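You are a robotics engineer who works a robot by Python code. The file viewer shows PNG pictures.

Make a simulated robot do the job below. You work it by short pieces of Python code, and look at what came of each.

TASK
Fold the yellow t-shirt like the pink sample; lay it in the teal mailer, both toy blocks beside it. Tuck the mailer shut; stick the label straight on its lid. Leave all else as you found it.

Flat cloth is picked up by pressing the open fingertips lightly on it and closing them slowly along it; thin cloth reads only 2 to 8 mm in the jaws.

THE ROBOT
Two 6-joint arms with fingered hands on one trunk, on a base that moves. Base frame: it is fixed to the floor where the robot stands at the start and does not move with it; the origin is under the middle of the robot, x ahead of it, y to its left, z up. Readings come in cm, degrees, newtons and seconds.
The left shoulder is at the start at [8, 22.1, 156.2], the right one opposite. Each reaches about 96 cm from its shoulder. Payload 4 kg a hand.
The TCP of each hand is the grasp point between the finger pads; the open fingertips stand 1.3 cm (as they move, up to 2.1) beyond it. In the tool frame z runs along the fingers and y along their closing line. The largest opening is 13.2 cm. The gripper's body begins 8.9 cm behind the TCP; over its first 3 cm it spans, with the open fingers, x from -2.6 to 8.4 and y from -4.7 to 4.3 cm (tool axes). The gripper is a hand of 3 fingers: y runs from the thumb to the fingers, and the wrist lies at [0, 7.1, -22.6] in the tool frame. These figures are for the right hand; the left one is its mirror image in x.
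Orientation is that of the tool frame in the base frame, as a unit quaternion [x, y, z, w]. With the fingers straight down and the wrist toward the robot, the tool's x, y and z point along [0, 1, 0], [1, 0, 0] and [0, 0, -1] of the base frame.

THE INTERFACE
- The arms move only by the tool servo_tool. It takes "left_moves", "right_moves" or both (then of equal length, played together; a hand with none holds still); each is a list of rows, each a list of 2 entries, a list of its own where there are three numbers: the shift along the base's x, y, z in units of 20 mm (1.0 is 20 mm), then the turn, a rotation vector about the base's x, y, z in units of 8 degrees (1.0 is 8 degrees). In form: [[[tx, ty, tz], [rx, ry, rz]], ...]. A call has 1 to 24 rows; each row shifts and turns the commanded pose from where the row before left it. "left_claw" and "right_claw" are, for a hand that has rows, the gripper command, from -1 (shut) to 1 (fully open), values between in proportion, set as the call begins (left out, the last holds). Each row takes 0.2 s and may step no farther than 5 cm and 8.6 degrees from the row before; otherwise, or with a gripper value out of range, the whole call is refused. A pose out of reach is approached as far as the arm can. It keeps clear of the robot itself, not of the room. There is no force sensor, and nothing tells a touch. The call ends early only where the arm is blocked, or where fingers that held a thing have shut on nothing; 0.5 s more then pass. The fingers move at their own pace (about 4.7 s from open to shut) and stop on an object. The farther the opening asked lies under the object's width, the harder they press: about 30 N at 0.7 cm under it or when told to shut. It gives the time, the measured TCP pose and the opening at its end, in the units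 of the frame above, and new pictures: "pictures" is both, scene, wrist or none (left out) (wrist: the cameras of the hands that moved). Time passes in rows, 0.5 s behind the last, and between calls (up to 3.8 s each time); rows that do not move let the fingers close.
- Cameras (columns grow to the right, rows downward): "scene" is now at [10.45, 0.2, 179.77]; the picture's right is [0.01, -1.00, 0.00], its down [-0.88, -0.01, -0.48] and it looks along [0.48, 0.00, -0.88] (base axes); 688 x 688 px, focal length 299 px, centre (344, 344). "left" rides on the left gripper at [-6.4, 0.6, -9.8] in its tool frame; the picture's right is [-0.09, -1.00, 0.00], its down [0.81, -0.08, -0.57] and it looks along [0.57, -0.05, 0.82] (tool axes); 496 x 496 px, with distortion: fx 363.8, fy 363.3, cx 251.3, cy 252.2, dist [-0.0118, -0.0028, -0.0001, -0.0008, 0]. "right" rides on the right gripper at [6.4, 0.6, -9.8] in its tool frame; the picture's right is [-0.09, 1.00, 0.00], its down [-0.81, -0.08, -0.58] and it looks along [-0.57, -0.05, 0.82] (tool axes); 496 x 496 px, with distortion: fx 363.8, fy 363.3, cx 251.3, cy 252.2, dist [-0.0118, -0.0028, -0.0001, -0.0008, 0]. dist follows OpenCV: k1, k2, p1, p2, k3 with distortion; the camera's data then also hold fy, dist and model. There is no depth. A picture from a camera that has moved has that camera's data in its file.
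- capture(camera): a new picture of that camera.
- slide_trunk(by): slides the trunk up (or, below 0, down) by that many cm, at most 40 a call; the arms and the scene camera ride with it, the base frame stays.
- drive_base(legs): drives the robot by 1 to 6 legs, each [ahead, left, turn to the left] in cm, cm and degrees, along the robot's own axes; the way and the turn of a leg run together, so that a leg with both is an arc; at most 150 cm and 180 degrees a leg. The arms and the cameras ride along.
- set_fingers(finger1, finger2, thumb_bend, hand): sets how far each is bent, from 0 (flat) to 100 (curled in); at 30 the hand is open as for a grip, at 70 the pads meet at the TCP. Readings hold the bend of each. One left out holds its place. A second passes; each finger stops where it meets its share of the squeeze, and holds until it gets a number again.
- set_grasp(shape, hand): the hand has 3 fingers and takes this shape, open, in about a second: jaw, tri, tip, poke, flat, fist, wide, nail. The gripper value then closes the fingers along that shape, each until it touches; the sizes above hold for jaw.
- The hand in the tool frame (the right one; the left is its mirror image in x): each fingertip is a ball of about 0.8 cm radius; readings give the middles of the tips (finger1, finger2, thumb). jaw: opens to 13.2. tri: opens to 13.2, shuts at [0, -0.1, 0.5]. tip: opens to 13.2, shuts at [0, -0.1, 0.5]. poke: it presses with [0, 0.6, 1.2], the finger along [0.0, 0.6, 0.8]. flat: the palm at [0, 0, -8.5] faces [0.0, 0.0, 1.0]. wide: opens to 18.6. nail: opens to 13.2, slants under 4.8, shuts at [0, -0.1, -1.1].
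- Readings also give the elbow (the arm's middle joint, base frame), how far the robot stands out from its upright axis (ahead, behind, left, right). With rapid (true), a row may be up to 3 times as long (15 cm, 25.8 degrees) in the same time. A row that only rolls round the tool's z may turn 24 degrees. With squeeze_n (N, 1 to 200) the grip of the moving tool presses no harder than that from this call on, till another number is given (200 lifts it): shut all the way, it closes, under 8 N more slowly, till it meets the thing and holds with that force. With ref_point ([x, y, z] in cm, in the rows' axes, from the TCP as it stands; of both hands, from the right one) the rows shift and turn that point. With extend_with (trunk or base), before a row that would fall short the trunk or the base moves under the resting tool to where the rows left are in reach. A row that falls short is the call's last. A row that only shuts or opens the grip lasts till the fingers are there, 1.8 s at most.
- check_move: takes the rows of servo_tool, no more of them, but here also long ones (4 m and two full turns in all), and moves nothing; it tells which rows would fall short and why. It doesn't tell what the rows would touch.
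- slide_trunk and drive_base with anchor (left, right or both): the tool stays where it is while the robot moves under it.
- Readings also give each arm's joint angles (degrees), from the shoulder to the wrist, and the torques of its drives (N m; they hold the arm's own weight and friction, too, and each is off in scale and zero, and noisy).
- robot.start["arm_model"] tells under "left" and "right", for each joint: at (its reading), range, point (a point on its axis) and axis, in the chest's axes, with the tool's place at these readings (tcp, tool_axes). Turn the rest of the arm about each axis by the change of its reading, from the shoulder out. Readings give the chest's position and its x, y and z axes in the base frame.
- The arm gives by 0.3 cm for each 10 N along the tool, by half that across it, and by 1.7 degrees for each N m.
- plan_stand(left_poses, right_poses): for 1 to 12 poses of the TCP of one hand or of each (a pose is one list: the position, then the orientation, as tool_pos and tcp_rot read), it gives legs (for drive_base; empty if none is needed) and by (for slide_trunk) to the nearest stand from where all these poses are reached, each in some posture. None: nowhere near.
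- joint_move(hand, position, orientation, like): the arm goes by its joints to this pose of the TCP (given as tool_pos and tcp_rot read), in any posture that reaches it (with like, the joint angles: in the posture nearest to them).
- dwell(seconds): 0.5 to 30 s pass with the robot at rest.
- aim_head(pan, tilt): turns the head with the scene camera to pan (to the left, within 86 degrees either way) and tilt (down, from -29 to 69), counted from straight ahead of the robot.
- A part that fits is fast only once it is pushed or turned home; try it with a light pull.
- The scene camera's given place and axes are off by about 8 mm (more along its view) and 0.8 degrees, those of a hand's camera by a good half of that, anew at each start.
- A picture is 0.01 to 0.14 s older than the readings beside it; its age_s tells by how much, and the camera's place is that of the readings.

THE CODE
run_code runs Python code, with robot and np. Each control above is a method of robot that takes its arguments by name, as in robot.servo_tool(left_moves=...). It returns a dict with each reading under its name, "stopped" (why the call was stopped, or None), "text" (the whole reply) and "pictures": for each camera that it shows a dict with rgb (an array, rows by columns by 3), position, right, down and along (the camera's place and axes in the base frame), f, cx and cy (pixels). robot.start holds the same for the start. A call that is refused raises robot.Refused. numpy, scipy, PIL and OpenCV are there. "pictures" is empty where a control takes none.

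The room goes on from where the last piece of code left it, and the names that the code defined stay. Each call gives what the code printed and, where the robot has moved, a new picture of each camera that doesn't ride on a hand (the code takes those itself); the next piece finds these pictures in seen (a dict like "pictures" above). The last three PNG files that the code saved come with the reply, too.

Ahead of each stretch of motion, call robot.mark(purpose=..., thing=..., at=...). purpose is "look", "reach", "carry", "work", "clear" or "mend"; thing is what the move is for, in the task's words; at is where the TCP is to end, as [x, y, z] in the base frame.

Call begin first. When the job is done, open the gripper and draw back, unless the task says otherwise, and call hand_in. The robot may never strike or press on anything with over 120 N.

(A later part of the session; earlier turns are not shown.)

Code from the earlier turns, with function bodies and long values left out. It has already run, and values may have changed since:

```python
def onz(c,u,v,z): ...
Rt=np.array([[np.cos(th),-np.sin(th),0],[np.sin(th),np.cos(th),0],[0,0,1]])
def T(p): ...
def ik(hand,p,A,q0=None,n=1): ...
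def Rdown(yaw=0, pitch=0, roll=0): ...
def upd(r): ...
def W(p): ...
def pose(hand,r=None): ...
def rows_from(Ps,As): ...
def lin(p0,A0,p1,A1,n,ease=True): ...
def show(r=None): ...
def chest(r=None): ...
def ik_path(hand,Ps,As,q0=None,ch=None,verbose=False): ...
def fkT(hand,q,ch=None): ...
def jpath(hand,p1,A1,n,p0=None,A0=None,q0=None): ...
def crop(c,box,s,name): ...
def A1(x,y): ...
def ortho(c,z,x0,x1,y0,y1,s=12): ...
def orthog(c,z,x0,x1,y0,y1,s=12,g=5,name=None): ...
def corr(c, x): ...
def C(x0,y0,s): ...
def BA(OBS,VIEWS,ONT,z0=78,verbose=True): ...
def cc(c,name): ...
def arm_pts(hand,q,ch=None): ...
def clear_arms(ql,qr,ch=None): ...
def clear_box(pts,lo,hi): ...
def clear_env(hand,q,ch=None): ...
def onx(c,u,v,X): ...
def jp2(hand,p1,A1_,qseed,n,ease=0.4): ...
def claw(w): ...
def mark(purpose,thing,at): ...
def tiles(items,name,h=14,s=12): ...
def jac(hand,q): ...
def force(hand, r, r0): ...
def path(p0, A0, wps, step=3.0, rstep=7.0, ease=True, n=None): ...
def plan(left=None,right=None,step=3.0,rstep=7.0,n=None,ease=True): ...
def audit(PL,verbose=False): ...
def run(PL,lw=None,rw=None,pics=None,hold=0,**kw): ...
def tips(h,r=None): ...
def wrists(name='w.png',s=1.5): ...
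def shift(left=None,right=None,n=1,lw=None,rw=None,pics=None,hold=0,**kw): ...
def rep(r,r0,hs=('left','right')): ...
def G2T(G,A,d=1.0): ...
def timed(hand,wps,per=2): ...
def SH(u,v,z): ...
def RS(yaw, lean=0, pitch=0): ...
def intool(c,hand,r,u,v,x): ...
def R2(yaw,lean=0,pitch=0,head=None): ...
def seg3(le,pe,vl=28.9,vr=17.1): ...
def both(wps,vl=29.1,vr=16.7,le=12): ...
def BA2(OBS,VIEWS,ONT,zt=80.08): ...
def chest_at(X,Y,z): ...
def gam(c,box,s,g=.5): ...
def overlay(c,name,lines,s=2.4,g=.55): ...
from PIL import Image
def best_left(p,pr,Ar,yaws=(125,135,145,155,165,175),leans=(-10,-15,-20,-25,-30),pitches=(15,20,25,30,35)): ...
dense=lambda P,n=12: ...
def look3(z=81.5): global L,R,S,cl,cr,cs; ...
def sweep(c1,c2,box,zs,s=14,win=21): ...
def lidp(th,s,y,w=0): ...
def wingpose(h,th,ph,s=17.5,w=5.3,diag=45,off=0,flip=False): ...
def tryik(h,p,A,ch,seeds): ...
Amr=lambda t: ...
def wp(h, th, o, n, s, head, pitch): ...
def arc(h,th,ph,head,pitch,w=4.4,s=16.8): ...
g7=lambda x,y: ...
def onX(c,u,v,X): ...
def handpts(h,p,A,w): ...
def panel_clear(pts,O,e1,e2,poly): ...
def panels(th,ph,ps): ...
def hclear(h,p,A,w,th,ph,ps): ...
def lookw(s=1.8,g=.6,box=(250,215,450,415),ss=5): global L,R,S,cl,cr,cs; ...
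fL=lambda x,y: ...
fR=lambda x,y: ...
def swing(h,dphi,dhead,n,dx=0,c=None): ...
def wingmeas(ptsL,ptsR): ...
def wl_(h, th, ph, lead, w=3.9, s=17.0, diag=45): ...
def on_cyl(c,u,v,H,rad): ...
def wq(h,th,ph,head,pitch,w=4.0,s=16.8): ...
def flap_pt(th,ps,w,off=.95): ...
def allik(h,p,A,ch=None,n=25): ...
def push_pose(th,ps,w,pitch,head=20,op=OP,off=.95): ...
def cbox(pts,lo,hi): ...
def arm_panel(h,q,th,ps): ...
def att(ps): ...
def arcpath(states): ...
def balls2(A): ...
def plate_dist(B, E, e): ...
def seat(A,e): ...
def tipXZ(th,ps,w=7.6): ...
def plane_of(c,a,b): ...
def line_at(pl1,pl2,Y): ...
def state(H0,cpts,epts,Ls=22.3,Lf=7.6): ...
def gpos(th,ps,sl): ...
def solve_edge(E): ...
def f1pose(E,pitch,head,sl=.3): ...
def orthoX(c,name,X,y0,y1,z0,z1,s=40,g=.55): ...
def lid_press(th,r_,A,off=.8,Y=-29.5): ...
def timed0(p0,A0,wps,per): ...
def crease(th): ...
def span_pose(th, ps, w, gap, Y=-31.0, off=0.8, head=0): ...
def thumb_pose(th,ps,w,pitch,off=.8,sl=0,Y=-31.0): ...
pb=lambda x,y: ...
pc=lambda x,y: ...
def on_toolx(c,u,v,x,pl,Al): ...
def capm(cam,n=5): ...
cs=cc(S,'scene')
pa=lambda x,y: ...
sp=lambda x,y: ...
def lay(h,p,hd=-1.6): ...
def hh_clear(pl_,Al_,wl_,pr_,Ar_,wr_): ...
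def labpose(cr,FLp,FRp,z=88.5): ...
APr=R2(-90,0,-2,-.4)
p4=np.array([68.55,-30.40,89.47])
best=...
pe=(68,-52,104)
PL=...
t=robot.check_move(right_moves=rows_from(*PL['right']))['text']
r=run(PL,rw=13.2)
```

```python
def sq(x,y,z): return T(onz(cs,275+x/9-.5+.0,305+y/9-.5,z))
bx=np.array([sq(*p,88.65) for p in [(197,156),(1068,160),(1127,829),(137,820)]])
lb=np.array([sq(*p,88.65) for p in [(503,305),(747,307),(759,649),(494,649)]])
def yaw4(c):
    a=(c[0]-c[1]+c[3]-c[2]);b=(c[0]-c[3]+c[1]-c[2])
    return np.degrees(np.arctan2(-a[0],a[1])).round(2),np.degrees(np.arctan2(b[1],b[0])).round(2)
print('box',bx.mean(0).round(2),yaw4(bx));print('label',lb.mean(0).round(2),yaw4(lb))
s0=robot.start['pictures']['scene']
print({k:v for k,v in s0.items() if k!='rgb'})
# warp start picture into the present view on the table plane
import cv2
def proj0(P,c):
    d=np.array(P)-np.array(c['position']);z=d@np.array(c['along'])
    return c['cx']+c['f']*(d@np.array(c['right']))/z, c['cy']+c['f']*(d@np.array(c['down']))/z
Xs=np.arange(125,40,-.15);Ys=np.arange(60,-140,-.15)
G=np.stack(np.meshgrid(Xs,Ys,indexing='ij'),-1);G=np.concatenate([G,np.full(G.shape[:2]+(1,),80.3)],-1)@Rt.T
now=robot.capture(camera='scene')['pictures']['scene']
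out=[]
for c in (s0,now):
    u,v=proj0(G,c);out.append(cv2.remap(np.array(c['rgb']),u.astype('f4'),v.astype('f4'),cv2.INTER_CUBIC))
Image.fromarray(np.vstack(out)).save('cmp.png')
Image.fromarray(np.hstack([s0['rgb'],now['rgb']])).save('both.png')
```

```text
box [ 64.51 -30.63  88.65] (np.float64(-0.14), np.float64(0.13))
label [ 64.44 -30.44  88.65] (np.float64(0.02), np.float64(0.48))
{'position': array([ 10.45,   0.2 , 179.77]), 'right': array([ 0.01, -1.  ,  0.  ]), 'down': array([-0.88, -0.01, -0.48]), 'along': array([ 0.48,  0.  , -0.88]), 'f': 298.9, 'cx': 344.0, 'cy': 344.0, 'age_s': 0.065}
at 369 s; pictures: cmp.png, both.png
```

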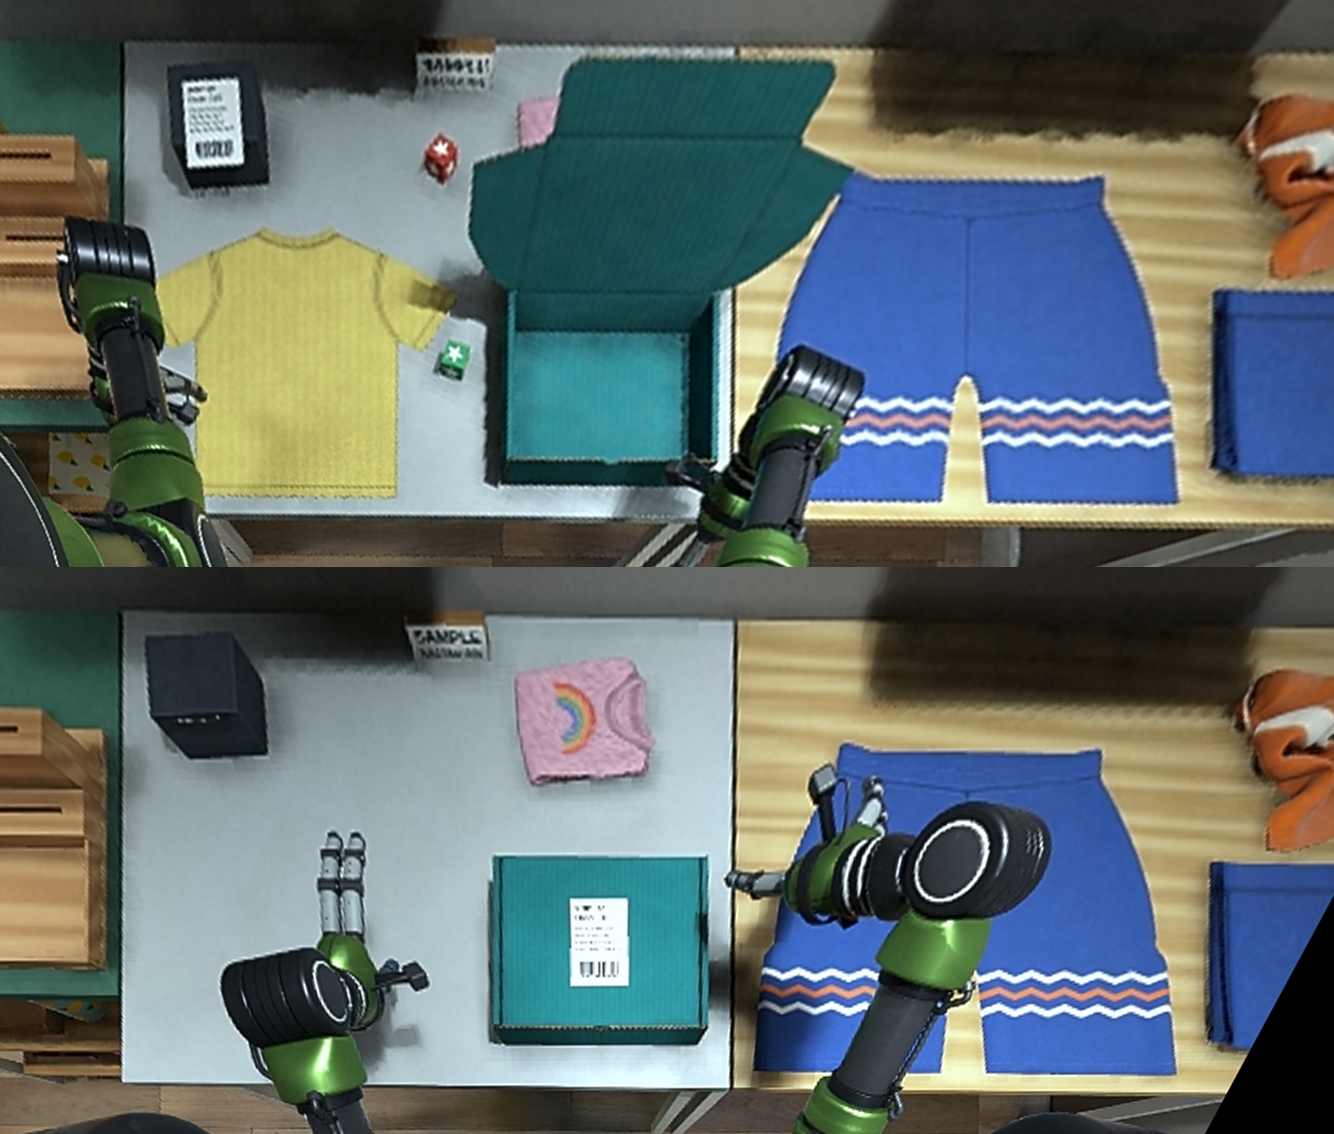

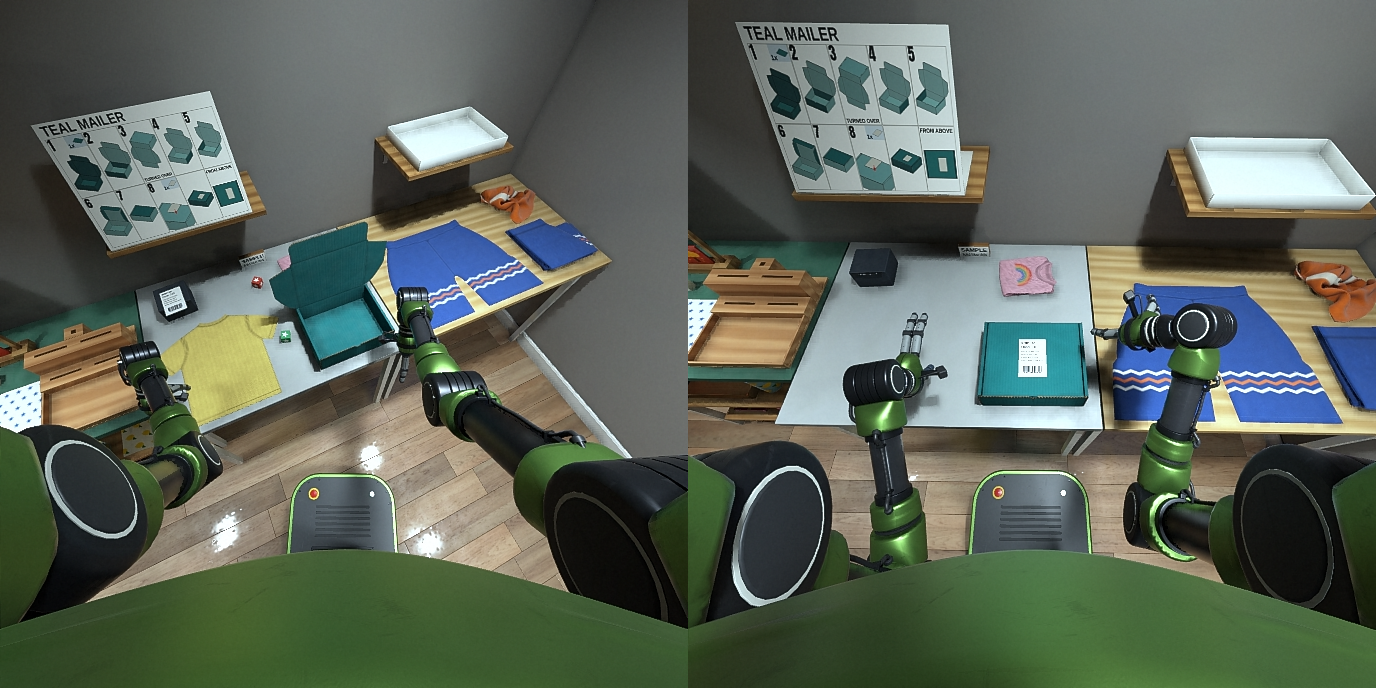

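Request:
hand_in()

```text
Handed in.
```

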